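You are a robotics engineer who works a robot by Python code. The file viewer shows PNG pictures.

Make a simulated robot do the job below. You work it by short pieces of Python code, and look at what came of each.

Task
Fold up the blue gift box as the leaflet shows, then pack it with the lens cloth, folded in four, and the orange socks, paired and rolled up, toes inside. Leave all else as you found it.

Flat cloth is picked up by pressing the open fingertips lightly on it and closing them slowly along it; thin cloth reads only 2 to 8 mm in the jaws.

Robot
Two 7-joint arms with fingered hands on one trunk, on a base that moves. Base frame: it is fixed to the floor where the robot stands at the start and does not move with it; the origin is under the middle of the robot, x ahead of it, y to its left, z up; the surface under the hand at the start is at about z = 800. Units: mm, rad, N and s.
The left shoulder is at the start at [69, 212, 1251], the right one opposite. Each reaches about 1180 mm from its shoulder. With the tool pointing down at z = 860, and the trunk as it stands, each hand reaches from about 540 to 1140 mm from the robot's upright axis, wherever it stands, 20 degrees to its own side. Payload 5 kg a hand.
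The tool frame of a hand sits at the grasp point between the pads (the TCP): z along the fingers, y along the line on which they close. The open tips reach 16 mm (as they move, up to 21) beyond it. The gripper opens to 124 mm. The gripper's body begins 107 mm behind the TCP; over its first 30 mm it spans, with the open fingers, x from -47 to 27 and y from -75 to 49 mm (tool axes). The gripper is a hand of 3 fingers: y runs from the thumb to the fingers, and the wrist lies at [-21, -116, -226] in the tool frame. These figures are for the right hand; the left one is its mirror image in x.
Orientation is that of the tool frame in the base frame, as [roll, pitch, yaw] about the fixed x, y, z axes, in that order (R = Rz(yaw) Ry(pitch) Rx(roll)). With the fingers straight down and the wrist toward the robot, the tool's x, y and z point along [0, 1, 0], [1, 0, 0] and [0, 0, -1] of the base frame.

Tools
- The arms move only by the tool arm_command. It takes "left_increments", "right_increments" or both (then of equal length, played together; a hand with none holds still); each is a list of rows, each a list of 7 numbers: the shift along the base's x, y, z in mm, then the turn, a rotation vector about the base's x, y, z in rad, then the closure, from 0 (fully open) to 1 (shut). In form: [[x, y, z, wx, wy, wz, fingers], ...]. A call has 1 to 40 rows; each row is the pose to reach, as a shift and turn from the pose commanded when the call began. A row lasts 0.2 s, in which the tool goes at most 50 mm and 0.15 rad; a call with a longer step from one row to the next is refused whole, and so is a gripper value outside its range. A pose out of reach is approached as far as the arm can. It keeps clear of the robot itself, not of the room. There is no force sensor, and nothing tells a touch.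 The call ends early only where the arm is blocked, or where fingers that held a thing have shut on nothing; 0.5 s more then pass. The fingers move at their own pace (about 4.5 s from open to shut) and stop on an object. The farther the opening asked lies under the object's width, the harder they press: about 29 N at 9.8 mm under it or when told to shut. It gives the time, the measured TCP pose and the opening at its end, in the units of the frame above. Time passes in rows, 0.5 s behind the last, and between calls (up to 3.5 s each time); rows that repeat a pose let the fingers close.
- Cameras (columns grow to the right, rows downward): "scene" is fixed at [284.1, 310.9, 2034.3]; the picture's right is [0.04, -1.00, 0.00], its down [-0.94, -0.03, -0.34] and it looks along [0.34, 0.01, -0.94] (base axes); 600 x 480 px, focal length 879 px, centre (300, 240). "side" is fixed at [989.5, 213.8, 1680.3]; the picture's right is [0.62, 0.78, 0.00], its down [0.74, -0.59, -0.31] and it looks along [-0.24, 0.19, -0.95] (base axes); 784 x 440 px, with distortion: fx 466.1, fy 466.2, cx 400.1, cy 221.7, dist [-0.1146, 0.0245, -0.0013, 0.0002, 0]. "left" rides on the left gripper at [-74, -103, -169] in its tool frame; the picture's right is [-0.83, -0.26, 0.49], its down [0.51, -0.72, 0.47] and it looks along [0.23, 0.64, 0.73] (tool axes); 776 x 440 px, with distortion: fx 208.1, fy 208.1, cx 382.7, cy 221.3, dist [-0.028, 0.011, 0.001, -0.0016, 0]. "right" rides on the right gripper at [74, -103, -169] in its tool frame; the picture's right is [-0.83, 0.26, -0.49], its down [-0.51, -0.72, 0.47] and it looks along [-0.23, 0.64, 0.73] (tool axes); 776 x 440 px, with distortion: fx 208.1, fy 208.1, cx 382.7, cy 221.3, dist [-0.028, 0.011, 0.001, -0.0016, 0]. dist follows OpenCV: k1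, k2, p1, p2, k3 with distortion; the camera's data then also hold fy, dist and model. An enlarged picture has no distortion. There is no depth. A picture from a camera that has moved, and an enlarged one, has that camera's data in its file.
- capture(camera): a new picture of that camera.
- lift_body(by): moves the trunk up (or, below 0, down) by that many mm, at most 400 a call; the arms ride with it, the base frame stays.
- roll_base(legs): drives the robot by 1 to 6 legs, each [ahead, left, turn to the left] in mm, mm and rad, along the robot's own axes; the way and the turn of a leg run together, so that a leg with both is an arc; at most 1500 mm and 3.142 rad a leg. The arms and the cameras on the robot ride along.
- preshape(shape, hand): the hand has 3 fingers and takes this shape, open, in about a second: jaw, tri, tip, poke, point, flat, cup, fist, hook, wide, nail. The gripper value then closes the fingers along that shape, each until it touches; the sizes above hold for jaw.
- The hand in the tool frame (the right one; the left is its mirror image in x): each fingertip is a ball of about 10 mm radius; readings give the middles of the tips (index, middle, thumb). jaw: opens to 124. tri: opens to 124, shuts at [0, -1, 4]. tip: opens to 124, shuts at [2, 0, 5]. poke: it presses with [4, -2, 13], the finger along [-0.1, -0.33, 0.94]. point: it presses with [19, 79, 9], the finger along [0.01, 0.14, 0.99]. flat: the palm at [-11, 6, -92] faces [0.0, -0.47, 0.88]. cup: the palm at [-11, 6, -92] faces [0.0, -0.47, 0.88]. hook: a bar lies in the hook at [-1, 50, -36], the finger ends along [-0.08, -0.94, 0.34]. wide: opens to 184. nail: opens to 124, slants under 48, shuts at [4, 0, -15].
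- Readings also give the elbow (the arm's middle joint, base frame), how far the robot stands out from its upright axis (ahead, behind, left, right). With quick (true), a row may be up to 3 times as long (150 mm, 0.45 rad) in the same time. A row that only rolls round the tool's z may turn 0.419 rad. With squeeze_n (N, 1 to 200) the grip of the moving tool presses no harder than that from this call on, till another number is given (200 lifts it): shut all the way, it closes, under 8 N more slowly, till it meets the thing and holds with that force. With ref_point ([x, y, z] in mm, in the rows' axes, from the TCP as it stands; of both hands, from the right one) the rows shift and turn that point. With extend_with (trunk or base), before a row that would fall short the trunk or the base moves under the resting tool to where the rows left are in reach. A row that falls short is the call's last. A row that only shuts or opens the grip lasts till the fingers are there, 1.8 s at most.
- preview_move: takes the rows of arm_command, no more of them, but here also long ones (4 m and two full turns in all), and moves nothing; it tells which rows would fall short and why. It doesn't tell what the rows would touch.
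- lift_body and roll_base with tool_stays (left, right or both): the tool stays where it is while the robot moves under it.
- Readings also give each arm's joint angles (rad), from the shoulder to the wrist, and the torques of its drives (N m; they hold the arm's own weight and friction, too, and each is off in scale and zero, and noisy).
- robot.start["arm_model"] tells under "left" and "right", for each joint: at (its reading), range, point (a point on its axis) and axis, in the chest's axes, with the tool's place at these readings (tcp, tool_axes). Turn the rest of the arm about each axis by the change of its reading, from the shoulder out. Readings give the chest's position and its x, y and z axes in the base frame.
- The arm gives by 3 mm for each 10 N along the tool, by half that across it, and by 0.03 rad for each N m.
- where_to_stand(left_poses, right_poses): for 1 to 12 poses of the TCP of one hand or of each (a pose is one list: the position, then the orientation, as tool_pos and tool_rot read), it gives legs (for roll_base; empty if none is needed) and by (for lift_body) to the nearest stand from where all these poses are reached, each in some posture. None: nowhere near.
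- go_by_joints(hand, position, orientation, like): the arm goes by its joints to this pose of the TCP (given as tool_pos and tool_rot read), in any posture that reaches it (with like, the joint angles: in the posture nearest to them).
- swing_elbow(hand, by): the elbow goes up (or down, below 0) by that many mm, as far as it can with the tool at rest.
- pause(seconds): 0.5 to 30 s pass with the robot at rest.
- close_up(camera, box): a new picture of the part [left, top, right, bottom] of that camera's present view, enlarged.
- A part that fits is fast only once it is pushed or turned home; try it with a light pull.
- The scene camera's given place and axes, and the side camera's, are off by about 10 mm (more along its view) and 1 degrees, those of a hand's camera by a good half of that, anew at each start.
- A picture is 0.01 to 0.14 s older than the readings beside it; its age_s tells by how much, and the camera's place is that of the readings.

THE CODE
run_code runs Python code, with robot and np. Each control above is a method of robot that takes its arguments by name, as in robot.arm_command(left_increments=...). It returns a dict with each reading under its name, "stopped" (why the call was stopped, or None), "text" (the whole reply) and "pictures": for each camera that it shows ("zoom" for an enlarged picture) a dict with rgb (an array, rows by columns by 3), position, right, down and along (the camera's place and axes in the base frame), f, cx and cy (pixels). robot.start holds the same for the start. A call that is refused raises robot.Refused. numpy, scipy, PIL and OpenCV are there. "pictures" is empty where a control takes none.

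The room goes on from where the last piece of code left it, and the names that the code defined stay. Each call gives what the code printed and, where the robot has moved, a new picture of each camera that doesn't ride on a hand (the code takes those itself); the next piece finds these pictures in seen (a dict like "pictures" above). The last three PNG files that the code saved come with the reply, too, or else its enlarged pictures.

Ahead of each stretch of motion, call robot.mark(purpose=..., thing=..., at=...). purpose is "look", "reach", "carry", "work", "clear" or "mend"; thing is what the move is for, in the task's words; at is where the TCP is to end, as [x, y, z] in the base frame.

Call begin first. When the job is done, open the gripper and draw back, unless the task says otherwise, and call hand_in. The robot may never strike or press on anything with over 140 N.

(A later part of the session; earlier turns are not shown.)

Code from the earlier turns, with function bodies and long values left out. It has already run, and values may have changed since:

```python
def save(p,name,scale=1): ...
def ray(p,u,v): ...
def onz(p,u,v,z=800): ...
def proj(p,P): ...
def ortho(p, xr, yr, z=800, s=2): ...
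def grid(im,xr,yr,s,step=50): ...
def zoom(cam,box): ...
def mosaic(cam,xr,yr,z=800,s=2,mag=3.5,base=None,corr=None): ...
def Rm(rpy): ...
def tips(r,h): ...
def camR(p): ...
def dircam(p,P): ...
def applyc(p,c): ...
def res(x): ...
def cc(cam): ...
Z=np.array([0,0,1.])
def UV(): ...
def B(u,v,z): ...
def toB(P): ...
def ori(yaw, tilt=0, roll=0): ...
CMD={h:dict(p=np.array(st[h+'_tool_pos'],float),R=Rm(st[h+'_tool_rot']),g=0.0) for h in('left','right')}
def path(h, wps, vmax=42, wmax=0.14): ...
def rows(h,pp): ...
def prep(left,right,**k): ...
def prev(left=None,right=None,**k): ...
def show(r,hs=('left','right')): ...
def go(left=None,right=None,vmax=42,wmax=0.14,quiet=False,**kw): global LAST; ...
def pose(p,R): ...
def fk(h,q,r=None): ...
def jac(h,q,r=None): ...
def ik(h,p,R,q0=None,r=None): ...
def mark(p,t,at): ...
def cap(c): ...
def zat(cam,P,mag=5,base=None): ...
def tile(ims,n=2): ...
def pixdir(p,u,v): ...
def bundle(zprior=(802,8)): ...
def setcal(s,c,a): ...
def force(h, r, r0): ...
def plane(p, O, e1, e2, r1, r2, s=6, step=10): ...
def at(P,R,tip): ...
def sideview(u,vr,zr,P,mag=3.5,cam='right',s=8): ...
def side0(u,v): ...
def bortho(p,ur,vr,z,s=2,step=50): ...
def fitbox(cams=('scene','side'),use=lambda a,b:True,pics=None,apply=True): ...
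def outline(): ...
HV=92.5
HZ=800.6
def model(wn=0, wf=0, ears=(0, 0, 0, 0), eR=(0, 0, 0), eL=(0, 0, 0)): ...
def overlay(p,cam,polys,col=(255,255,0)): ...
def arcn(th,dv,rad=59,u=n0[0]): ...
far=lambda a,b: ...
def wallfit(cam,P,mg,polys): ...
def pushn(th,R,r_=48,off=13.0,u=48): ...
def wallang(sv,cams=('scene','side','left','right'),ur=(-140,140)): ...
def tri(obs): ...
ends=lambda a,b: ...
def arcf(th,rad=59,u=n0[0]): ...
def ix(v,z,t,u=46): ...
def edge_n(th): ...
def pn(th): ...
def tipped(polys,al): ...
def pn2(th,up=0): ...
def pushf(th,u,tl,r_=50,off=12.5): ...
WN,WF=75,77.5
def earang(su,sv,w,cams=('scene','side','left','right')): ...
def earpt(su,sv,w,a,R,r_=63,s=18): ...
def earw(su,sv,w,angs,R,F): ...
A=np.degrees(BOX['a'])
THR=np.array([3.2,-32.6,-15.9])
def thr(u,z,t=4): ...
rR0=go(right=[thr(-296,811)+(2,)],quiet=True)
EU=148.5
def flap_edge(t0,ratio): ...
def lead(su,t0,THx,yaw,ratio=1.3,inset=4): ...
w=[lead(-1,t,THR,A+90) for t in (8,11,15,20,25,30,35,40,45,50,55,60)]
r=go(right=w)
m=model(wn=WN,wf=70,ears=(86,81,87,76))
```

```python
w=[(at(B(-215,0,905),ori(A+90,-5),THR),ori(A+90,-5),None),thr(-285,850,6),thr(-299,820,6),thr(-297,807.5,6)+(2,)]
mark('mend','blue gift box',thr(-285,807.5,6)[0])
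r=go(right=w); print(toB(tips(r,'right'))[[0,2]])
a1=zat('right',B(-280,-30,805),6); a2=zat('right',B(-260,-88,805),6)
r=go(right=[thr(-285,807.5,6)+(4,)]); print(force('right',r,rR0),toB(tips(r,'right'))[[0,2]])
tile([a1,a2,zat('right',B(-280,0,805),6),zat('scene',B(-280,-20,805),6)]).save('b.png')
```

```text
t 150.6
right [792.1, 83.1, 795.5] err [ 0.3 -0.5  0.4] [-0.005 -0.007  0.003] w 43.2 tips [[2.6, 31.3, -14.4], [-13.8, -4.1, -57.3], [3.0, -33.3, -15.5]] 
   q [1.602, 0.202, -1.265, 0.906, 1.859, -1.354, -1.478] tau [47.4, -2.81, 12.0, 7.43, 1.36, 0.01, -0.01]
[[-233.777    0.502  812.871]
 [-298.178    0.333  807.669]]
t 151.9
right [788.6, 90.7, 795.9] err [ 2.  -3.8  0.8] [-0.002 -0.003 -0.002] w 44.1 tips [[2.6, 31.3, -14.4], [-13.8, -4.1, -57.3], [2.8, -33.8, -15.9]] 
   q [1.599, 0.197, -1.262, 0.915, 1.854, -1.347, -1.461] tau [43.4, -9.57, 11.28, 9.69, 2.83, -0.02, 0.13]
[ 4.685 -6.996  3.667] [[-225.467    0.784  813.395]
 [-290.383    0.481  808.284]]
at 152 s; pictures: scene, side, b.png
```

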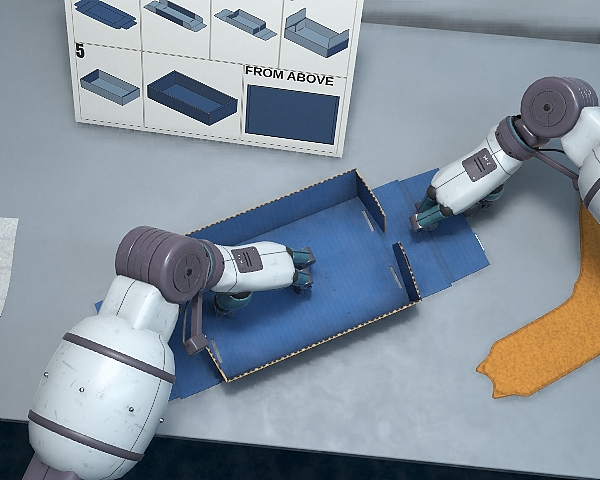

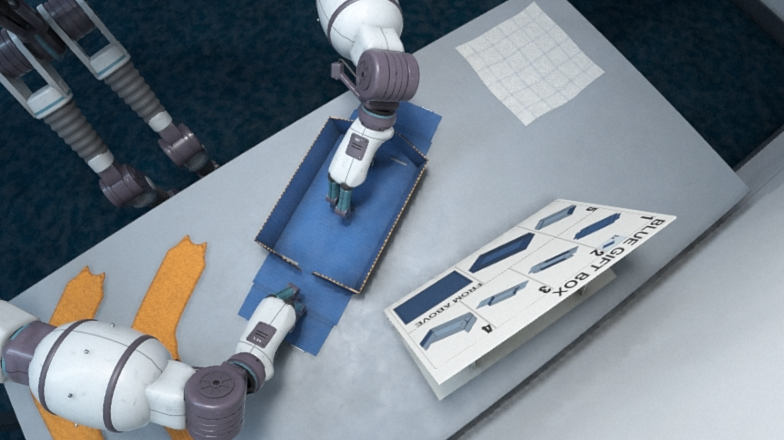

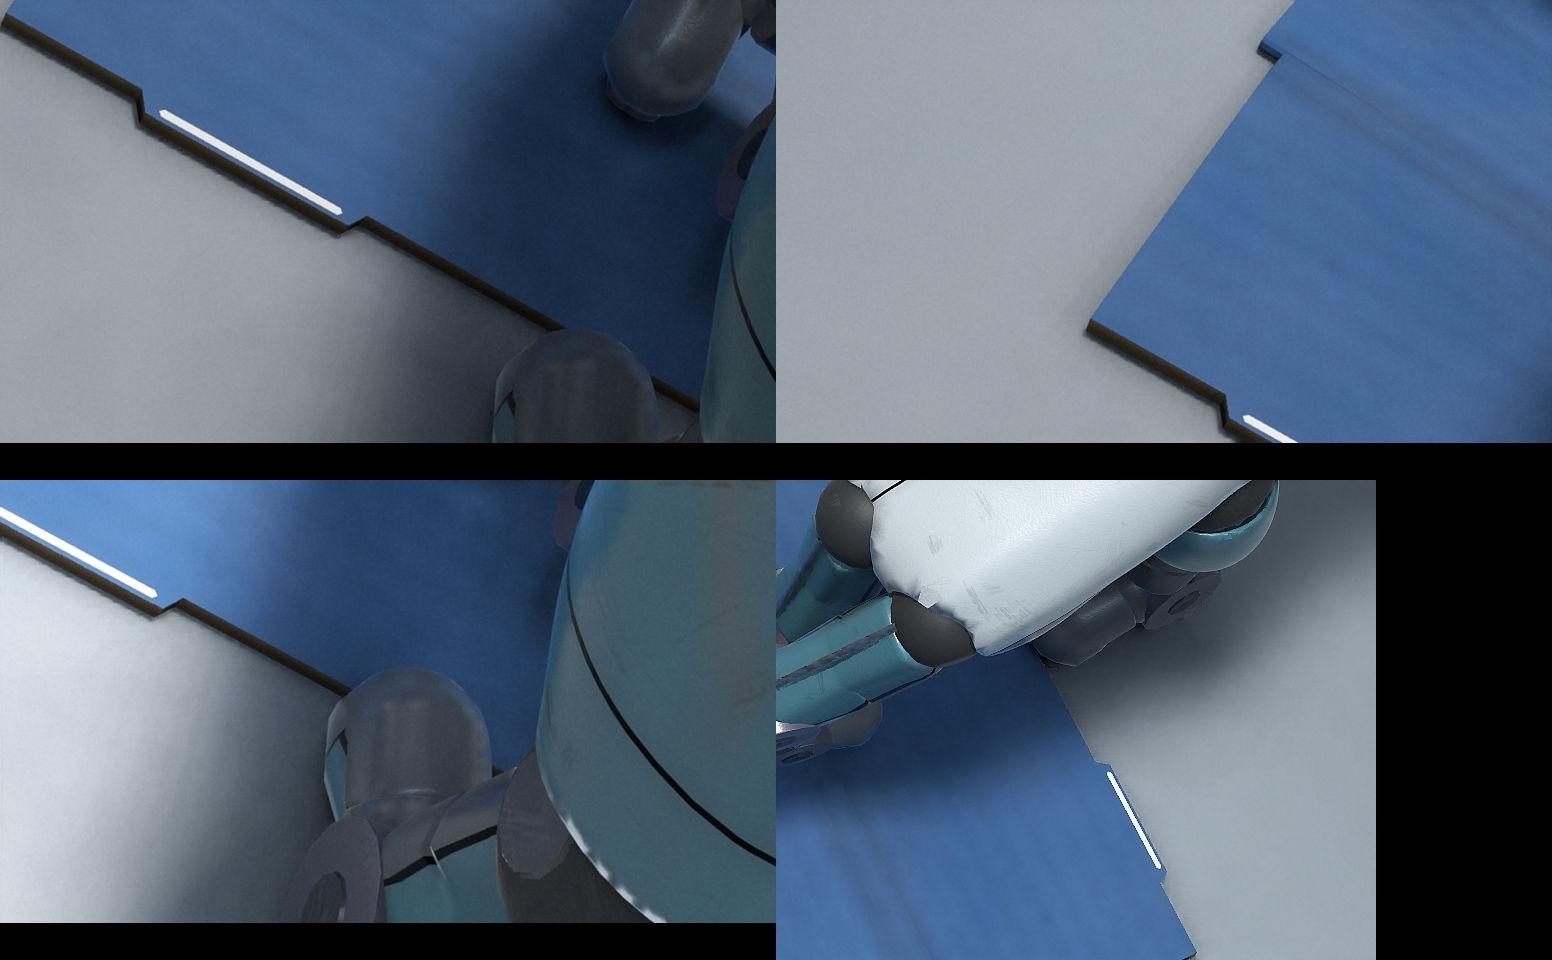

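```python
def knee(su,psi,THx,yaw,rad=60,t0=6,k=0.7):
    R=ori(yaw,t0-k*psi); N=THx+ori(yaw,t0).T@(10.4*ori(yaw)[:,1]-8*Z); a=np.radians(psi)
    return (at(B(su*(214.5+rad*np.cos(a)),0,800.2+rad*np.sin(a)),R,N),R,None)
w=[knee(-1,p,THR,A+90) for p in (3,7,12,18,24,30)]
mark('work','blue gift box',w[-1][0])
r=go(right=w); print(force('right',r,rR0),toB(tips(r,'right'))[[0,2]])
tile([zat('right',B(-270,0,830),6),zat('scene',B(-265,-20,830),6),zat('right',B(-240,-88,815),3),zat('side',B(-250,88,815),6)]).save('b.png')
```

```text
t 153.7
right [787.0, 94.0, 817.5] err [ 2.5 -5.  -0.1] [ 0.004 -0.004 -0.002] w 43.5 tips [[2.6, 31.3, -14.4], [-13.8, -4.1, -57.3], [3.4, -33.0, -16.0]] 
   q [1.723, 0.18, -1.449, 1.07, 1.632, -1.326, -1.187] tau [43.67, -12.63, 14.63, 9.67, 3.46, 0.75, 0.27]
[ 4.386 -8.297  2.968] [[-217.53     0.767  823.37 ]
 [-279.264   -0.231  841.417]]
at 154 s; pictures: scene, side, b.png
```

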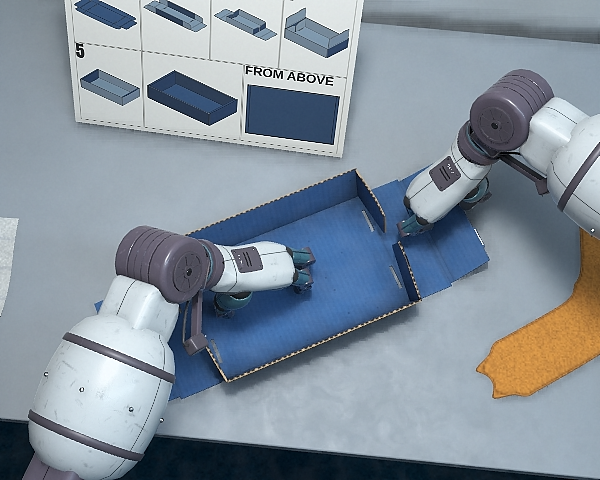

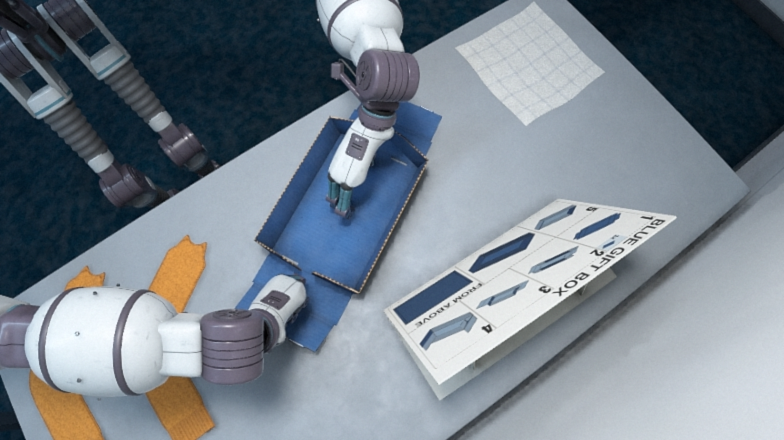

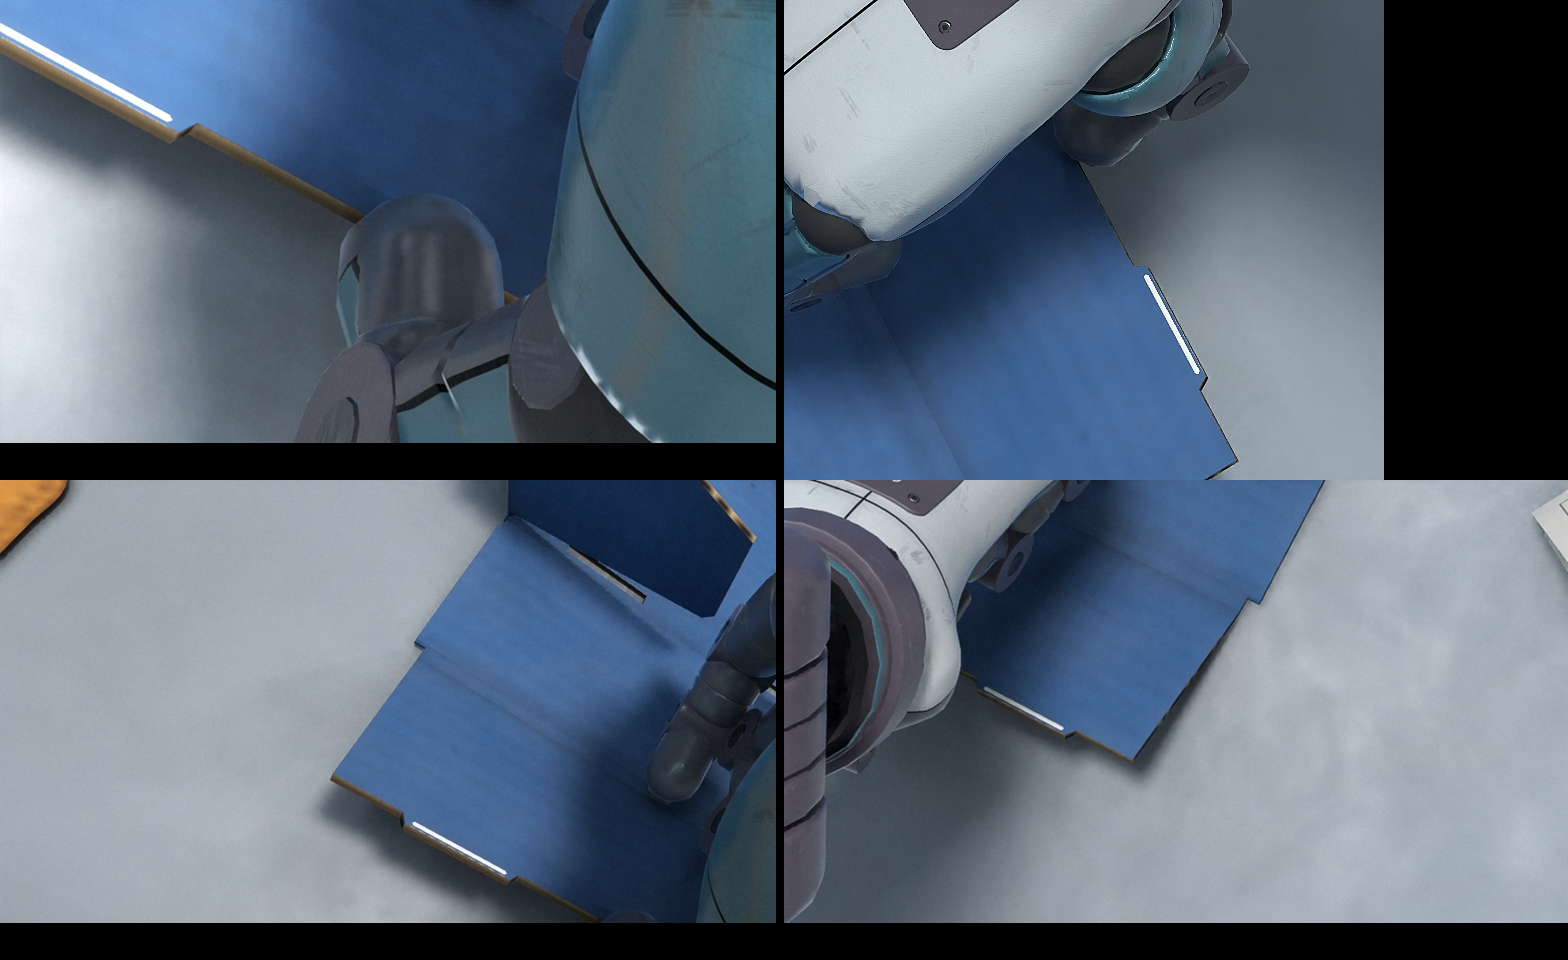

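```python
def knee2(su,psi,THx,yaw,rad=60,t0=6):
    R=ori(yaw,np.interp(psi,[0,30,66],[t0,t0-21,-27])); N=THx+ori(yaw,t0).T@(10.4*ori(yaw)[:,1]-8*Z); a=np.radians(psi)
    return (at(B(su*(214.5+rad*np.cos(a)),0,800.2+rad*np.sin(a)),R,N),R,None)
w=[knee2(-1,p,THR,A+90) for p in (37,44,51,58,66)]+[knee2(-1,60,THR,A+90,66),knee2(-1,48,THR,A+90,74),thr(-296,836,-6)]
mark('work','blue gift box',w[-1][0])
r=go(right=w); print(toB(tips(r,'right'))[[0,2]])
m=model(wn=WN,wf=70,ears=(86,81,87,76),eR=(0,11,11))
tile([wallfit('right',(-250,-50,815),2.5,m),zat('scene',B(-265,-20,820),6),wallfit('scene',(-240,-40,815),4,m),wallfit('side',(-250,60,815),5,m)]).save('b.png')
```

```text
t 156.1
right [793.0, 81.6, 816.4] err [ 0.2  0.1 -0.4] [-0.002 -0.005  0.002] w 42.9 tips [[2.6, 31.3, -14.4], [-13.8, -4.1, -57.3], [3.1, -31.2, -15.7]] 
   q [1.686, 0.213, -1.381, 1.018, 1.747, -1.328, -1.314] tau [48.09, -2.48, 14.95, 5.98, 1.21, -0.04, 0.1]
[[-232.587    0.721  827.312]
 [-294.579    0.328  835.376]]
at 156 s; pictures: scene, side, b.png
```

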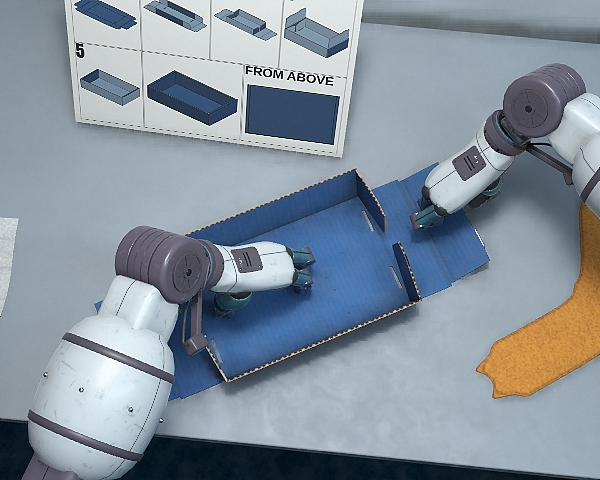

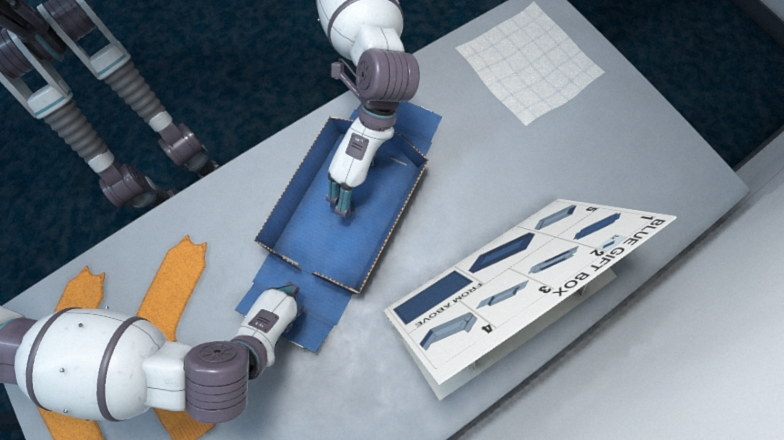

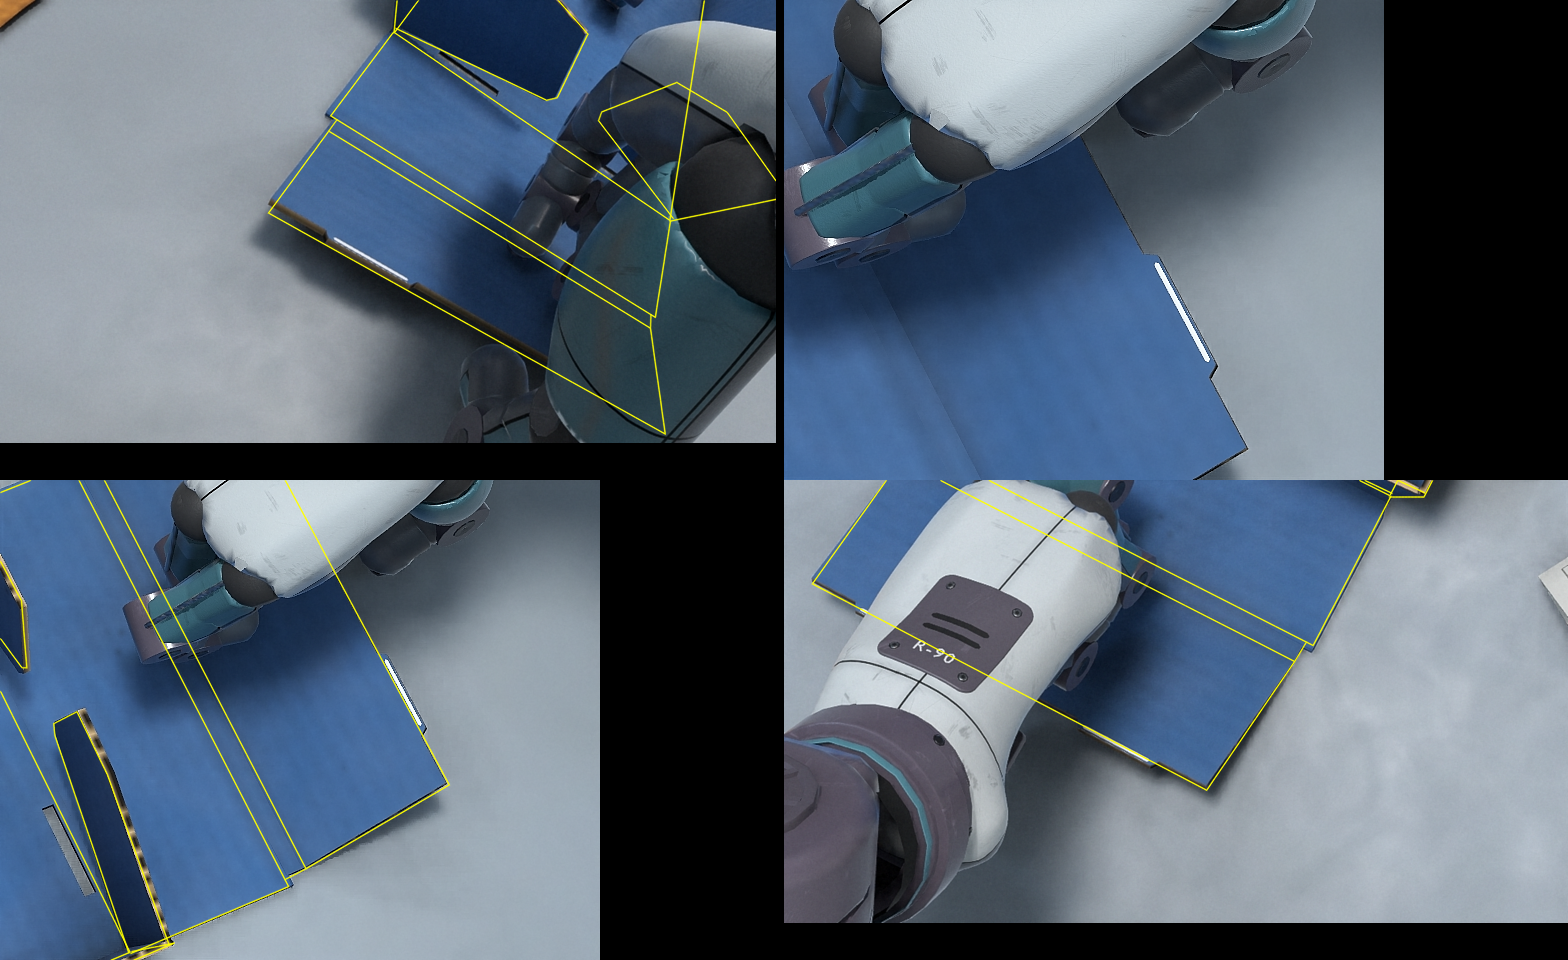

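```python
def under(su,t,THx,yaw,tl,s=42,psi0=26,g=1.8):
    psi=psi0+g*t; a=np.radians([t,(t+psi)/2,psi]); c2=63*np.array([np.cos(a[0]),np.sin(a[0])])+6*np.array([np.cos(a[1]),np.sin(a[1])])
    p=c2+s*np.array([np.cos(a[2]),np.sin(a[2])])+12.3*np.array([np.sin(a[2]),-np.cos(a[2])]); R=ori(yaw,tl)
    return (at(B(su*(EU+p[0]),0,max(800.2+p[1],812)),R,THx),R,None)
w=[thr(-296,822,3),thr(-292,812.5,8),thr(-275,812,8)]+[under(-1,t,THR,A+90,np.interp(t,[0,20,50,75],[8,20,20,10])) for t in (2,8,14,20,27,34,42,50,58,66,74)]
mark('work','blue gift box',w[-1][0])
prev(right=w)
r=go(right=w); print(toB(tips(r,'right'))[[0,2]])
m=model(wn=WN,wf=70,ears=(86,81,87,76),eR=(74,42,43))
tile([wallfit('scene',(-170,0,850),3,m),wallfit('side',(-170,0,850),4,m),wallfit('left',(-170,-30,860),2.5,m),wallfit('right',(-160,-30,870),1.3,m)]).save('b.png')
```

```text
15 rows: every row is in reach
right fingertips at the last pose, as now bent (base frame): [[705.0, 261.0, 903.0], [737.0, 230.0, 938.0], [731.0, 204.0, 893.0]]
t 159.7
right [719.0, 236.1, 883.7] err [-0.  -0.7  0.9] [ 0.001 -0.003  0.002] w 43.2 tips [[2.6, 31.3, -14.4], [-13.8, -4.1, -57.3], [2.2, -32.3, -17.3]] 
   q [1.646, 0.108, -1.279, 1.107, 1.878, -1.244, -1.199] tau [45.99, -6.9, 13.54, 8.65, 1.71, 0.2, 0.15]
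[[ -65.772    0.142  903.508]
 [-128.849    0.71   894.876]]
at 160 s; pictures: scene, side, b.png
```

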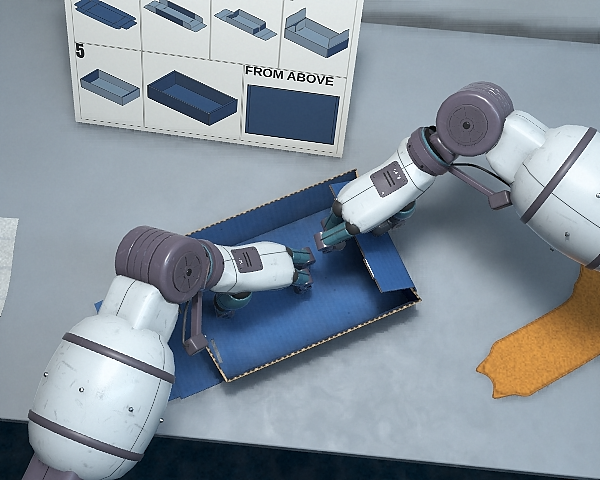

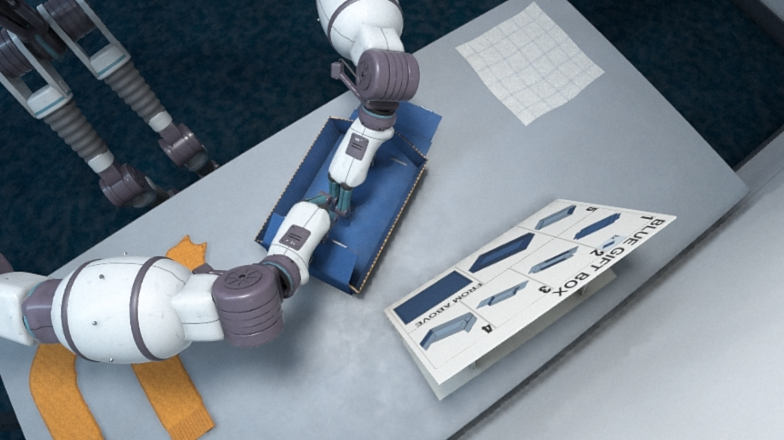

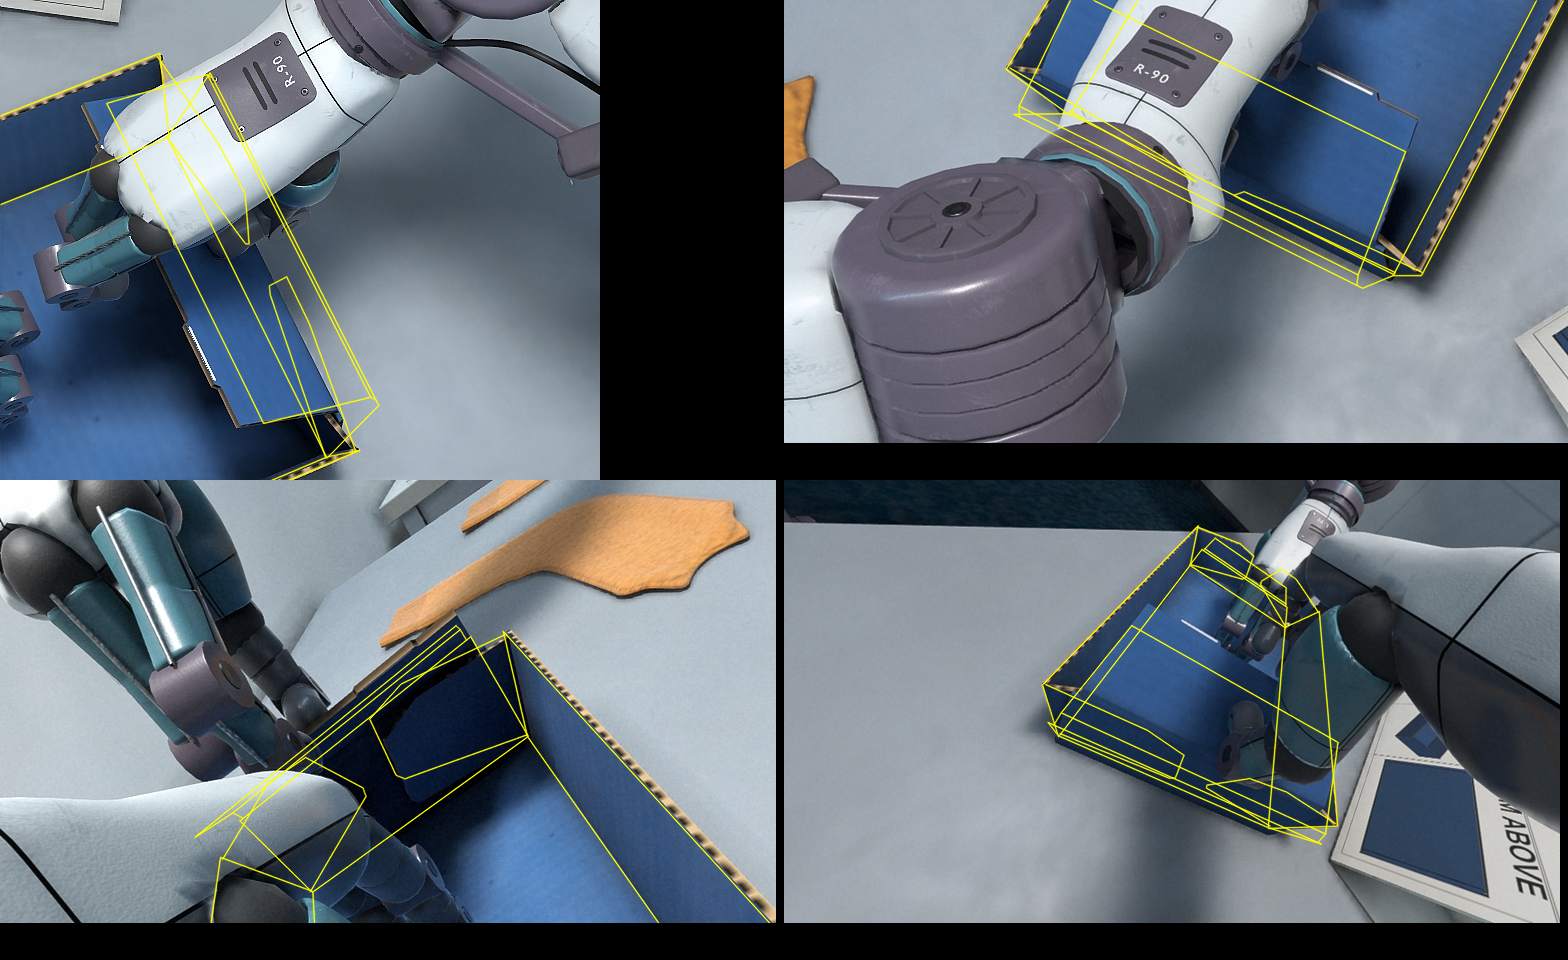

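```python
R15=ori(A+90,15)
def thw(w_,h,R): return (at(B(-(EU+w_),0,800.2+h),R,THR),R,None)
w=[under(-1,t,THR,A+90,18) for t in (62,50,38,29)]+[thw(96,82,R15),thw(108,122,R15),(B(-(EU+165),0,935),ori(A+90,10),None,3)]
mark('clear','blue gift box',w[-1][0])
r=go(right=w,quiet=True)
r=robot.preshape(shape='jaw',hand='right'); CMD['right']['g']=0.0; LAST=r
HU=148.5
def model(wn=0,wf=0,ears=(0,0,0,0),eR=(0,0,0),eL=(0,0,0)):
    out=[np.array([[-HU,-HV,HZ],[HU,-HV,HZ],[HU,HV,HZ],[-HU,HV,HZ],[-HU,-HV,HZ]])]
    for sv,w,es in((-1,wn,ears[:2]),(1,wf,ears[2:])):
        t=np.radians(w); d=np.array([0,sv*np.cos(t),np.sin(t)]); n=np.array([0,-sv*np.sin(t),np.cos(t)]); o=np.array([0,sv*HV,HZ]); e=np.array([1.,0,0])
        out.append(np.array([o-146.6*e,o-146.6*e+62.5*d,o+146.6*e+62.5*d,o+146.6*e]))
        for su,a in zip((-1,1),es):
            a=np.radians(a); k=su*e*np.cos(a)+n*np.sin(a)
            out.append(np.array([o+su*145*e+k*(x-145)+d*(y-HV) for x,y in((145,94.5),(229,95.3),(233.2,99.6),(233.2,137.6),(208.3,149.3),(145,153.7))]))
    for su,ang in((-1,eR),(1,eL)):
        o=np.array([su*HU,0,HZ]); t=0
        for a,L,w0,w1 in zip(ang,(63,6,62.5),(93,90,89.7),(93,89.7,86.6)):
            t+=np.radians(a); o1=o+L*np.array([su*np.cos(t),0,np.sin(t)]); y=np.array([0,1.,0])
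            out.append(np.array([o+w0*y,o1+w1*y,o1-w1*y,o-w0*y])); o=o1
    return out
m=model(wn=WN,wf=70,ears=(86,81,87,76),eR=(43,14,14))
tile([wallfit('scene',(-190,0,850),3,m),wallfit('side',(-190,0,850),4,m),wallfit('left',(-170,-30,860),2.5,m),wallfit('right',(-190,-30,850),2,m)]).save('b.png'); print(wallang(1),wallang(-1))
```

```text
{'scene': (69.5, 4.7), 'side': (71.5, 14.8), 'left': (23.0, -10.4), 'right': (80.0, -9.3)} {'scene': (76.0, 24.0), 'side': (73.5, -7.3), 'left': (72.5, 37.4), 'right': (71.5, 2.1)}
at 163 s; pictures: scene, side, b.png
```

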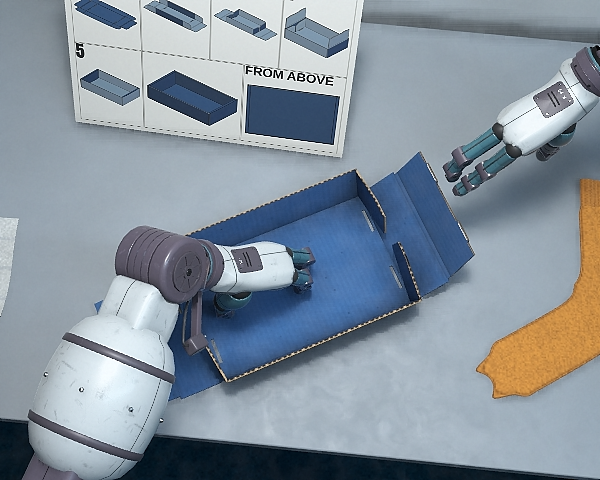

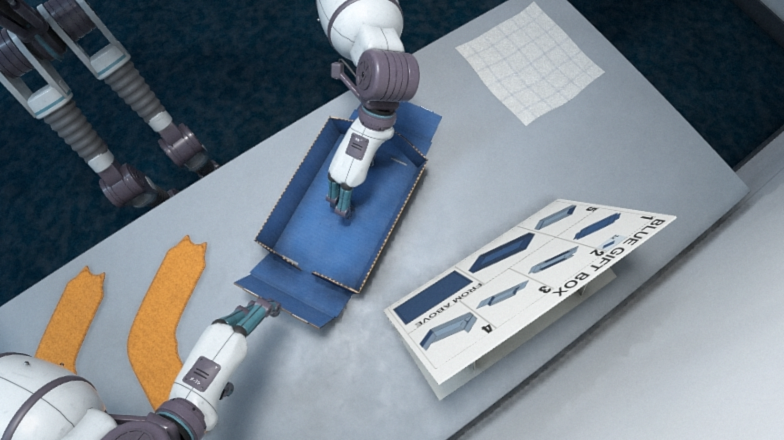

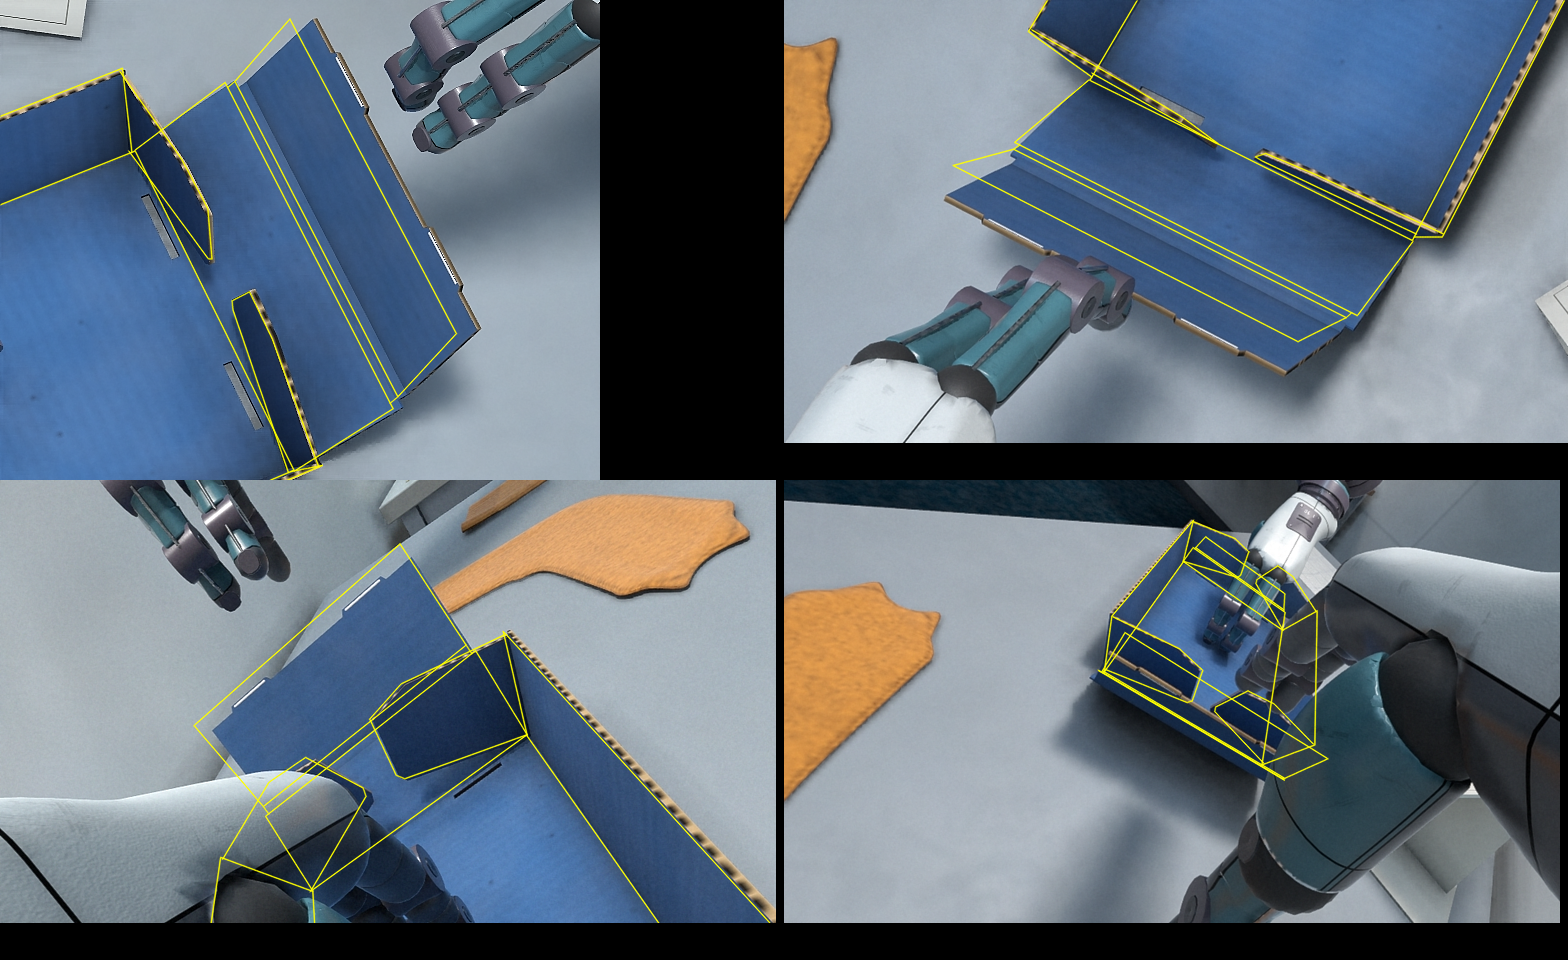

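```python
tile([zat('scene',B(-200,-88,843),8),zat('side',B(-200,88,843),9),zat('right',B(-200,-88,843),7),zat('side',B(-148,80,803),9)]).save('b.png')
for nm,P in (('c1',(400,407)),('c2',(396,396)),('edge',(480,329))):
    z=cc('scene')(zat('scene',B(-190,0,850),3)); o,d=ray(z,*P); ob=toB(o); db=toB(o+d)-ob; vv=-93 if nm=='c1' else (-89.7 if nm=='c2' else -86.6)
    print(nm,[ (ob+db*(zz-ob[2])/db[2]).round(1) for zz in (835,845,890,900)])
z1=cc('side')(zat('side',B(-190,0,850),4)); z2=cc('scene')(zat('scene',B(-190,0,850),3))
P,e=tri([(z1,946-784,200),(z2,480,329)]); print(toB(P),e)
P,e=tri([(z1,1284-784,374),(z2,316,19)]); print(toB(P),e)
```

```text
c1 [array([-200.6,  -92. ,  835. ]), array([-197.6,  -94.2,  845. ]), array([-184. , -104.3,  890. ]), array([-181. , -106.5,  900. ])]
c2 [array([-201.4,  -86.3,  835. ]), array([-198.4,  -88.6,  845. ]), array([-184.7,  -98.8,  890. ]), array([-181.7, -101.1,  900. ])]
edge [array([-254.4,  -71.8,  835. ]), array([-250.9,  -74.2,  845. ]), array([-235.3,  -85. ,  890. ]), array([-231.9,  -87.4,  900. ])]
[-233.     -86.108  895.457] [0.5, 0.5]
[-233.112   85.77   896.723] [0.4, 0.4]
at 163 s; pictures: b.png
```

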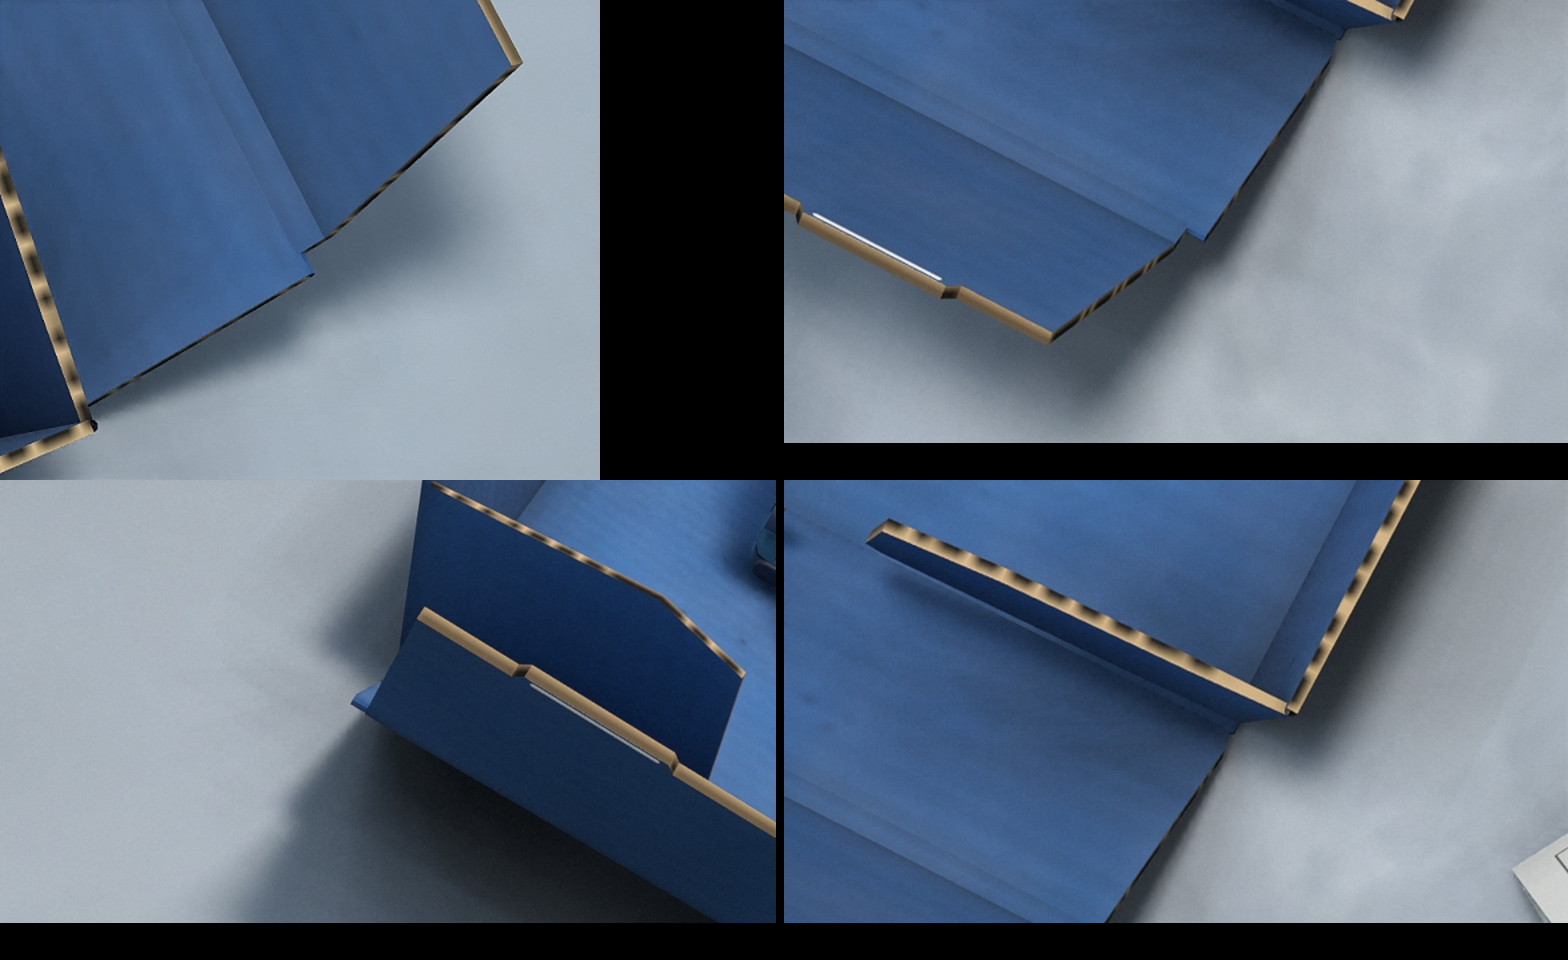

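```python
def jaw(su,f,t,yaw,x0):
    f=np.array(f,float); t=np.array(t,float); d=f-t; D=np.linalg.norm(d); tl=np.degrees(np.arctan2(d[1],-d[0])); R=ori(yaw,tl); c=(f+t)/2
    return (at(B(su*(EU+c[0]),0,800.2+c[1]),R,np.array([x0,0,4.3])),R,float(np.clip(1-(D-20.5)/124,0,1)))
def free(t,s=42):
    t0=np.radians(38+48*t); ps=np.radians(60+88*t); ro=t0+np.radians(4+15*t)
    f=63*np.array([np.cos(t0),np.sin(t0)])+7*np.array([np.cos(ro),np.sin(ro)])+s*np.array([np.cos(ps),np.sin(ps)])+11.8*np.array([np.sin(ps),-np.cos(ps)])
    tl=np.radians(np.interp(t,[0,1],[24,34])); return f,f+65*np.array([np.cos(tl),-np.sin(tl)])
f0,t0=free(0)
ROLL=[((-41.7,88),(14,52)),((-48,72.5),(12.5,45)),((-48,56.2),(12.5,40)),((-42.3,41.4),(12.5,36)),((-32.2,29.4),(12.5,32)),((-20.3,22.4),(12.5,28))]
j0=jaw(-1,f0+[22,6],t0+[22,6],A+90,-2)
w=[(None,None,j0[2]),j0+(13,)]+[jaw(-1,*free(t),A+90,-2) for t in np.linspace(0,1,9)]+[jaw(-1,*q,A+90,-2)+(2,) for q in ROLL[:3]]
mark('work','blue gift box',w[-1][0])
prev(right=w)
r=go(right=w); print(toB(tips(r,'right')))
m=model(wn=82,wf=80,ears=(90,81,90,76),eR=(90,55,65))
tile([wallfit('scene',(-140,0,850),3,m),wallfit('side',(-140,0,850),4,m),zat('left',B(-140,-30,840),3),wallfit('right',(-140,-40,850),2,m)]).save('b.png'); print(wallang(1),wallang(-1))
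```

```text
29 rows: every row is in reach
right fingertips at the last pose, as now bent (base frame): [[694.0, 259.0, 867.0], [715.0, 269.0, 867.0], [761.0, 137.0, 832.0]]
t 171.0
right [730.7, 200.2, 856.4] err [-0.2  0.4  3.9] [0.02  0.002 0.001] w 40.6 tips [[9.0, 31.0, 5.2], [-15.1, 31.4, 4.4], [0.9, -32.2, 3.9]] 
   q [1.585, 0.155, -1.236, 1.063, 1.955, -1.26, -1.333] tau [43.07, -3.84, 11.02, 6.76, 0.3, -0.01, 0.08]
[[-100.183  -11.03   859.925]
 [ -99.99    13.063  860.973]
 [-161.261   -2.739  843.73 ]]
{'scene': (82.5, 12.8), 'side': (83.5, 9.1), 'left': (33.5, 4.3), 'right': (25.0, -12.1)} {'scene': (84.0, 21.1), 'side': (82.0, -0.1), 'left': (80.5, 43.1), 'right': (82.0, 22.4)}
at 172 s; pictures: scene, side, b.png
```

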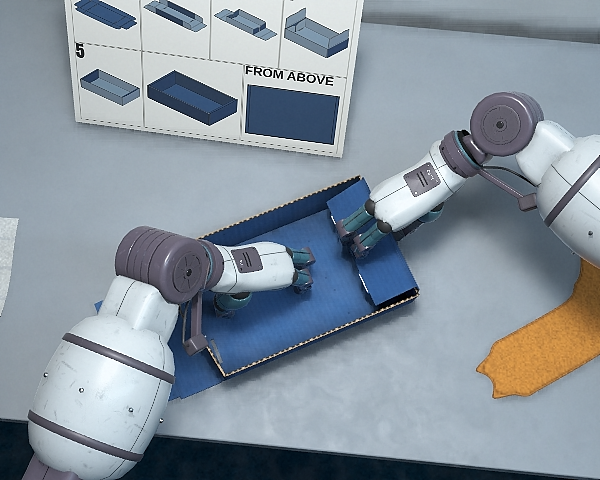

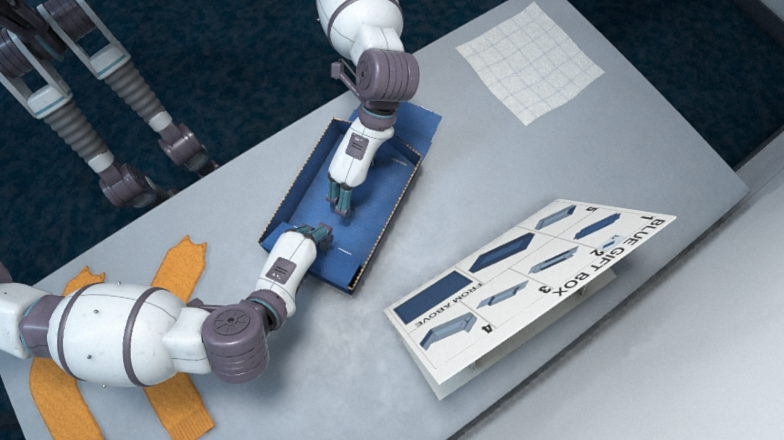

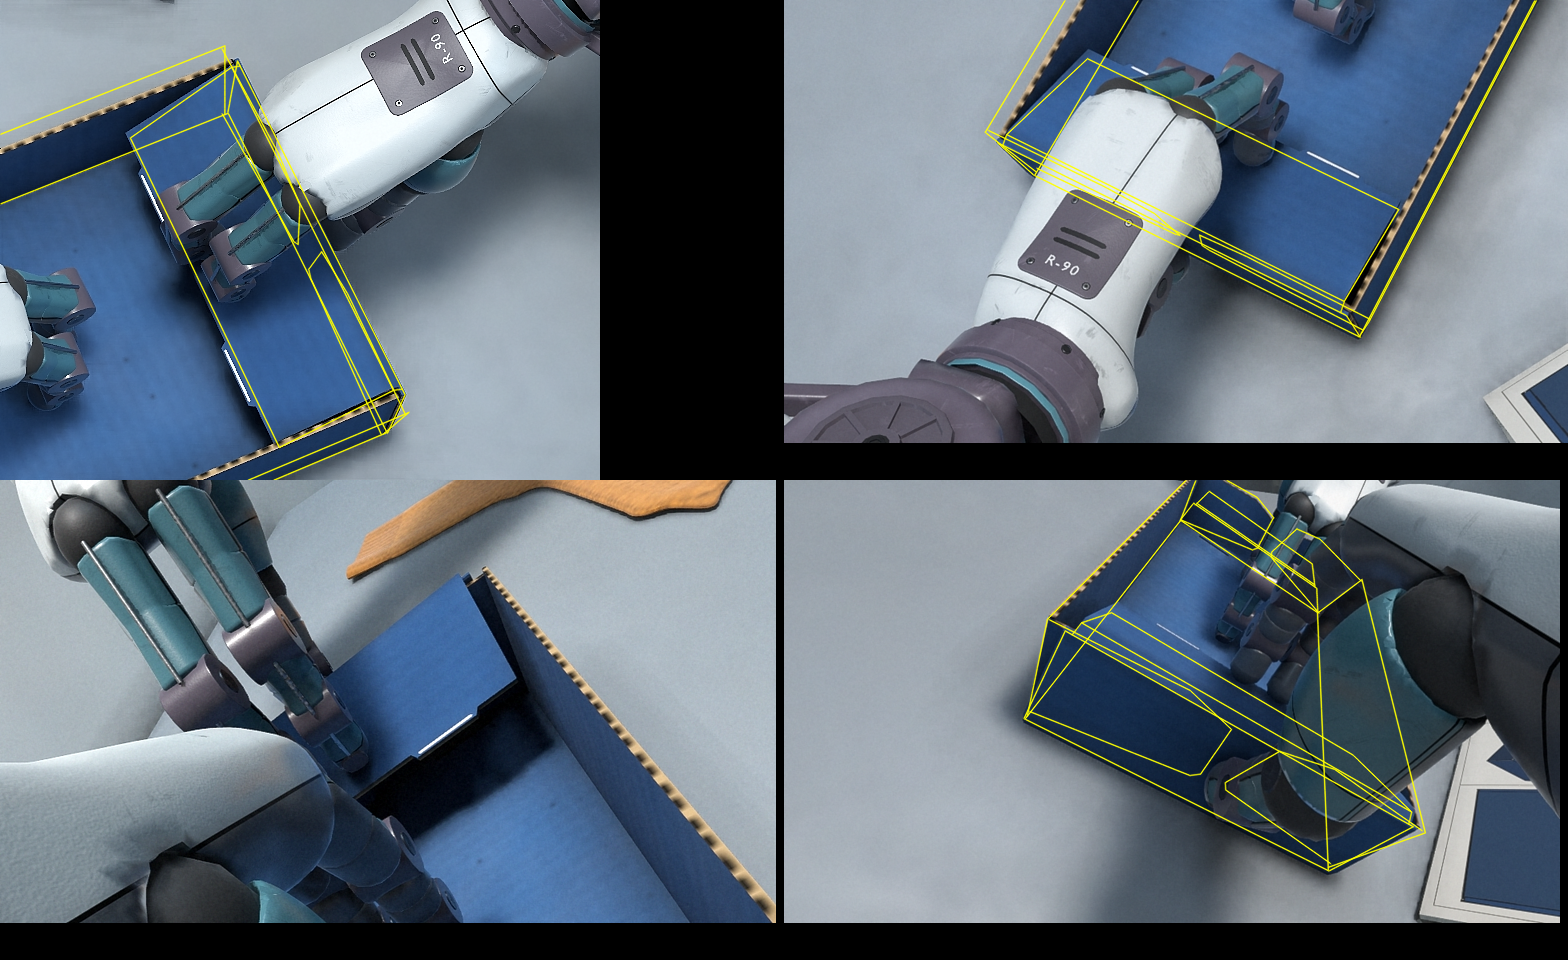

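```python
w=[jaw(-1,*q,A+90,-2)+(3,) for q in ROLL[3:]]
mark('work','blue gift box',w[-1][0])
r=go(right=w); print(toB(tips(r,'right'))); print(r['text'][:300])
tile([zat('scene',B(-140,0,840),3.5),zat('side',B(-140,0,840),5),zat('left',B(-140,-45,825),4.5),zat('right',B(-146,-60,850),3)]).save('b.png'); print(wallang(1),wallang(-1))
```

```text
t 173.8
right [734.1, 192.5, 834.9] err [-1.9  3.6  5.3] [ 0.012 -0.    -0.003] w 34.8 tips [[8.3, 24.4, 3.8], [-15.7, 27.3, 3.2], [1.1, -24.5, 2.8]] 
   q [1.723, 0.103, -1.461, 1.126, 1.689, -1.255, -1.079] tau [41.05, 2.01, 10.27, 1.06, -1.11, -1.41, -0.13]
[[-116.297  -10.394  827.253]
 [-113.404   13.613  827.507]
 [-164.445   -3.37   835.999]]
clock: 173.8
left_tool_pos: [651.4, 371.3, 817.4]
left_tool_rot: [-3.138, -0.011, 0.443]
left_width: 83.2
left_shape: jaw
left_fingertips: [[-8.2, 54.0, 3.6], [16.7, 52.4, 3.6], [-0.1, -55.0, 2.9]]
left_joint angles: [0.815, 0.986, -0.377, 1.733, 1.496, -1.237, -0.838]
left_joint torques: [9.74, 22.
{'scene': (81.5, 12.6), 'side': (83.0, 9.9), 'left': (34.5, 3.4), 'right': (15.5, -3.2)} {'scene': (85.0, 19.9), 'side': (82.5, 0.4), 'left': (81.5, 41.6), 'right': (83.5, 32.1)}
at 178 s; pictures: scene, side, b.png
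```

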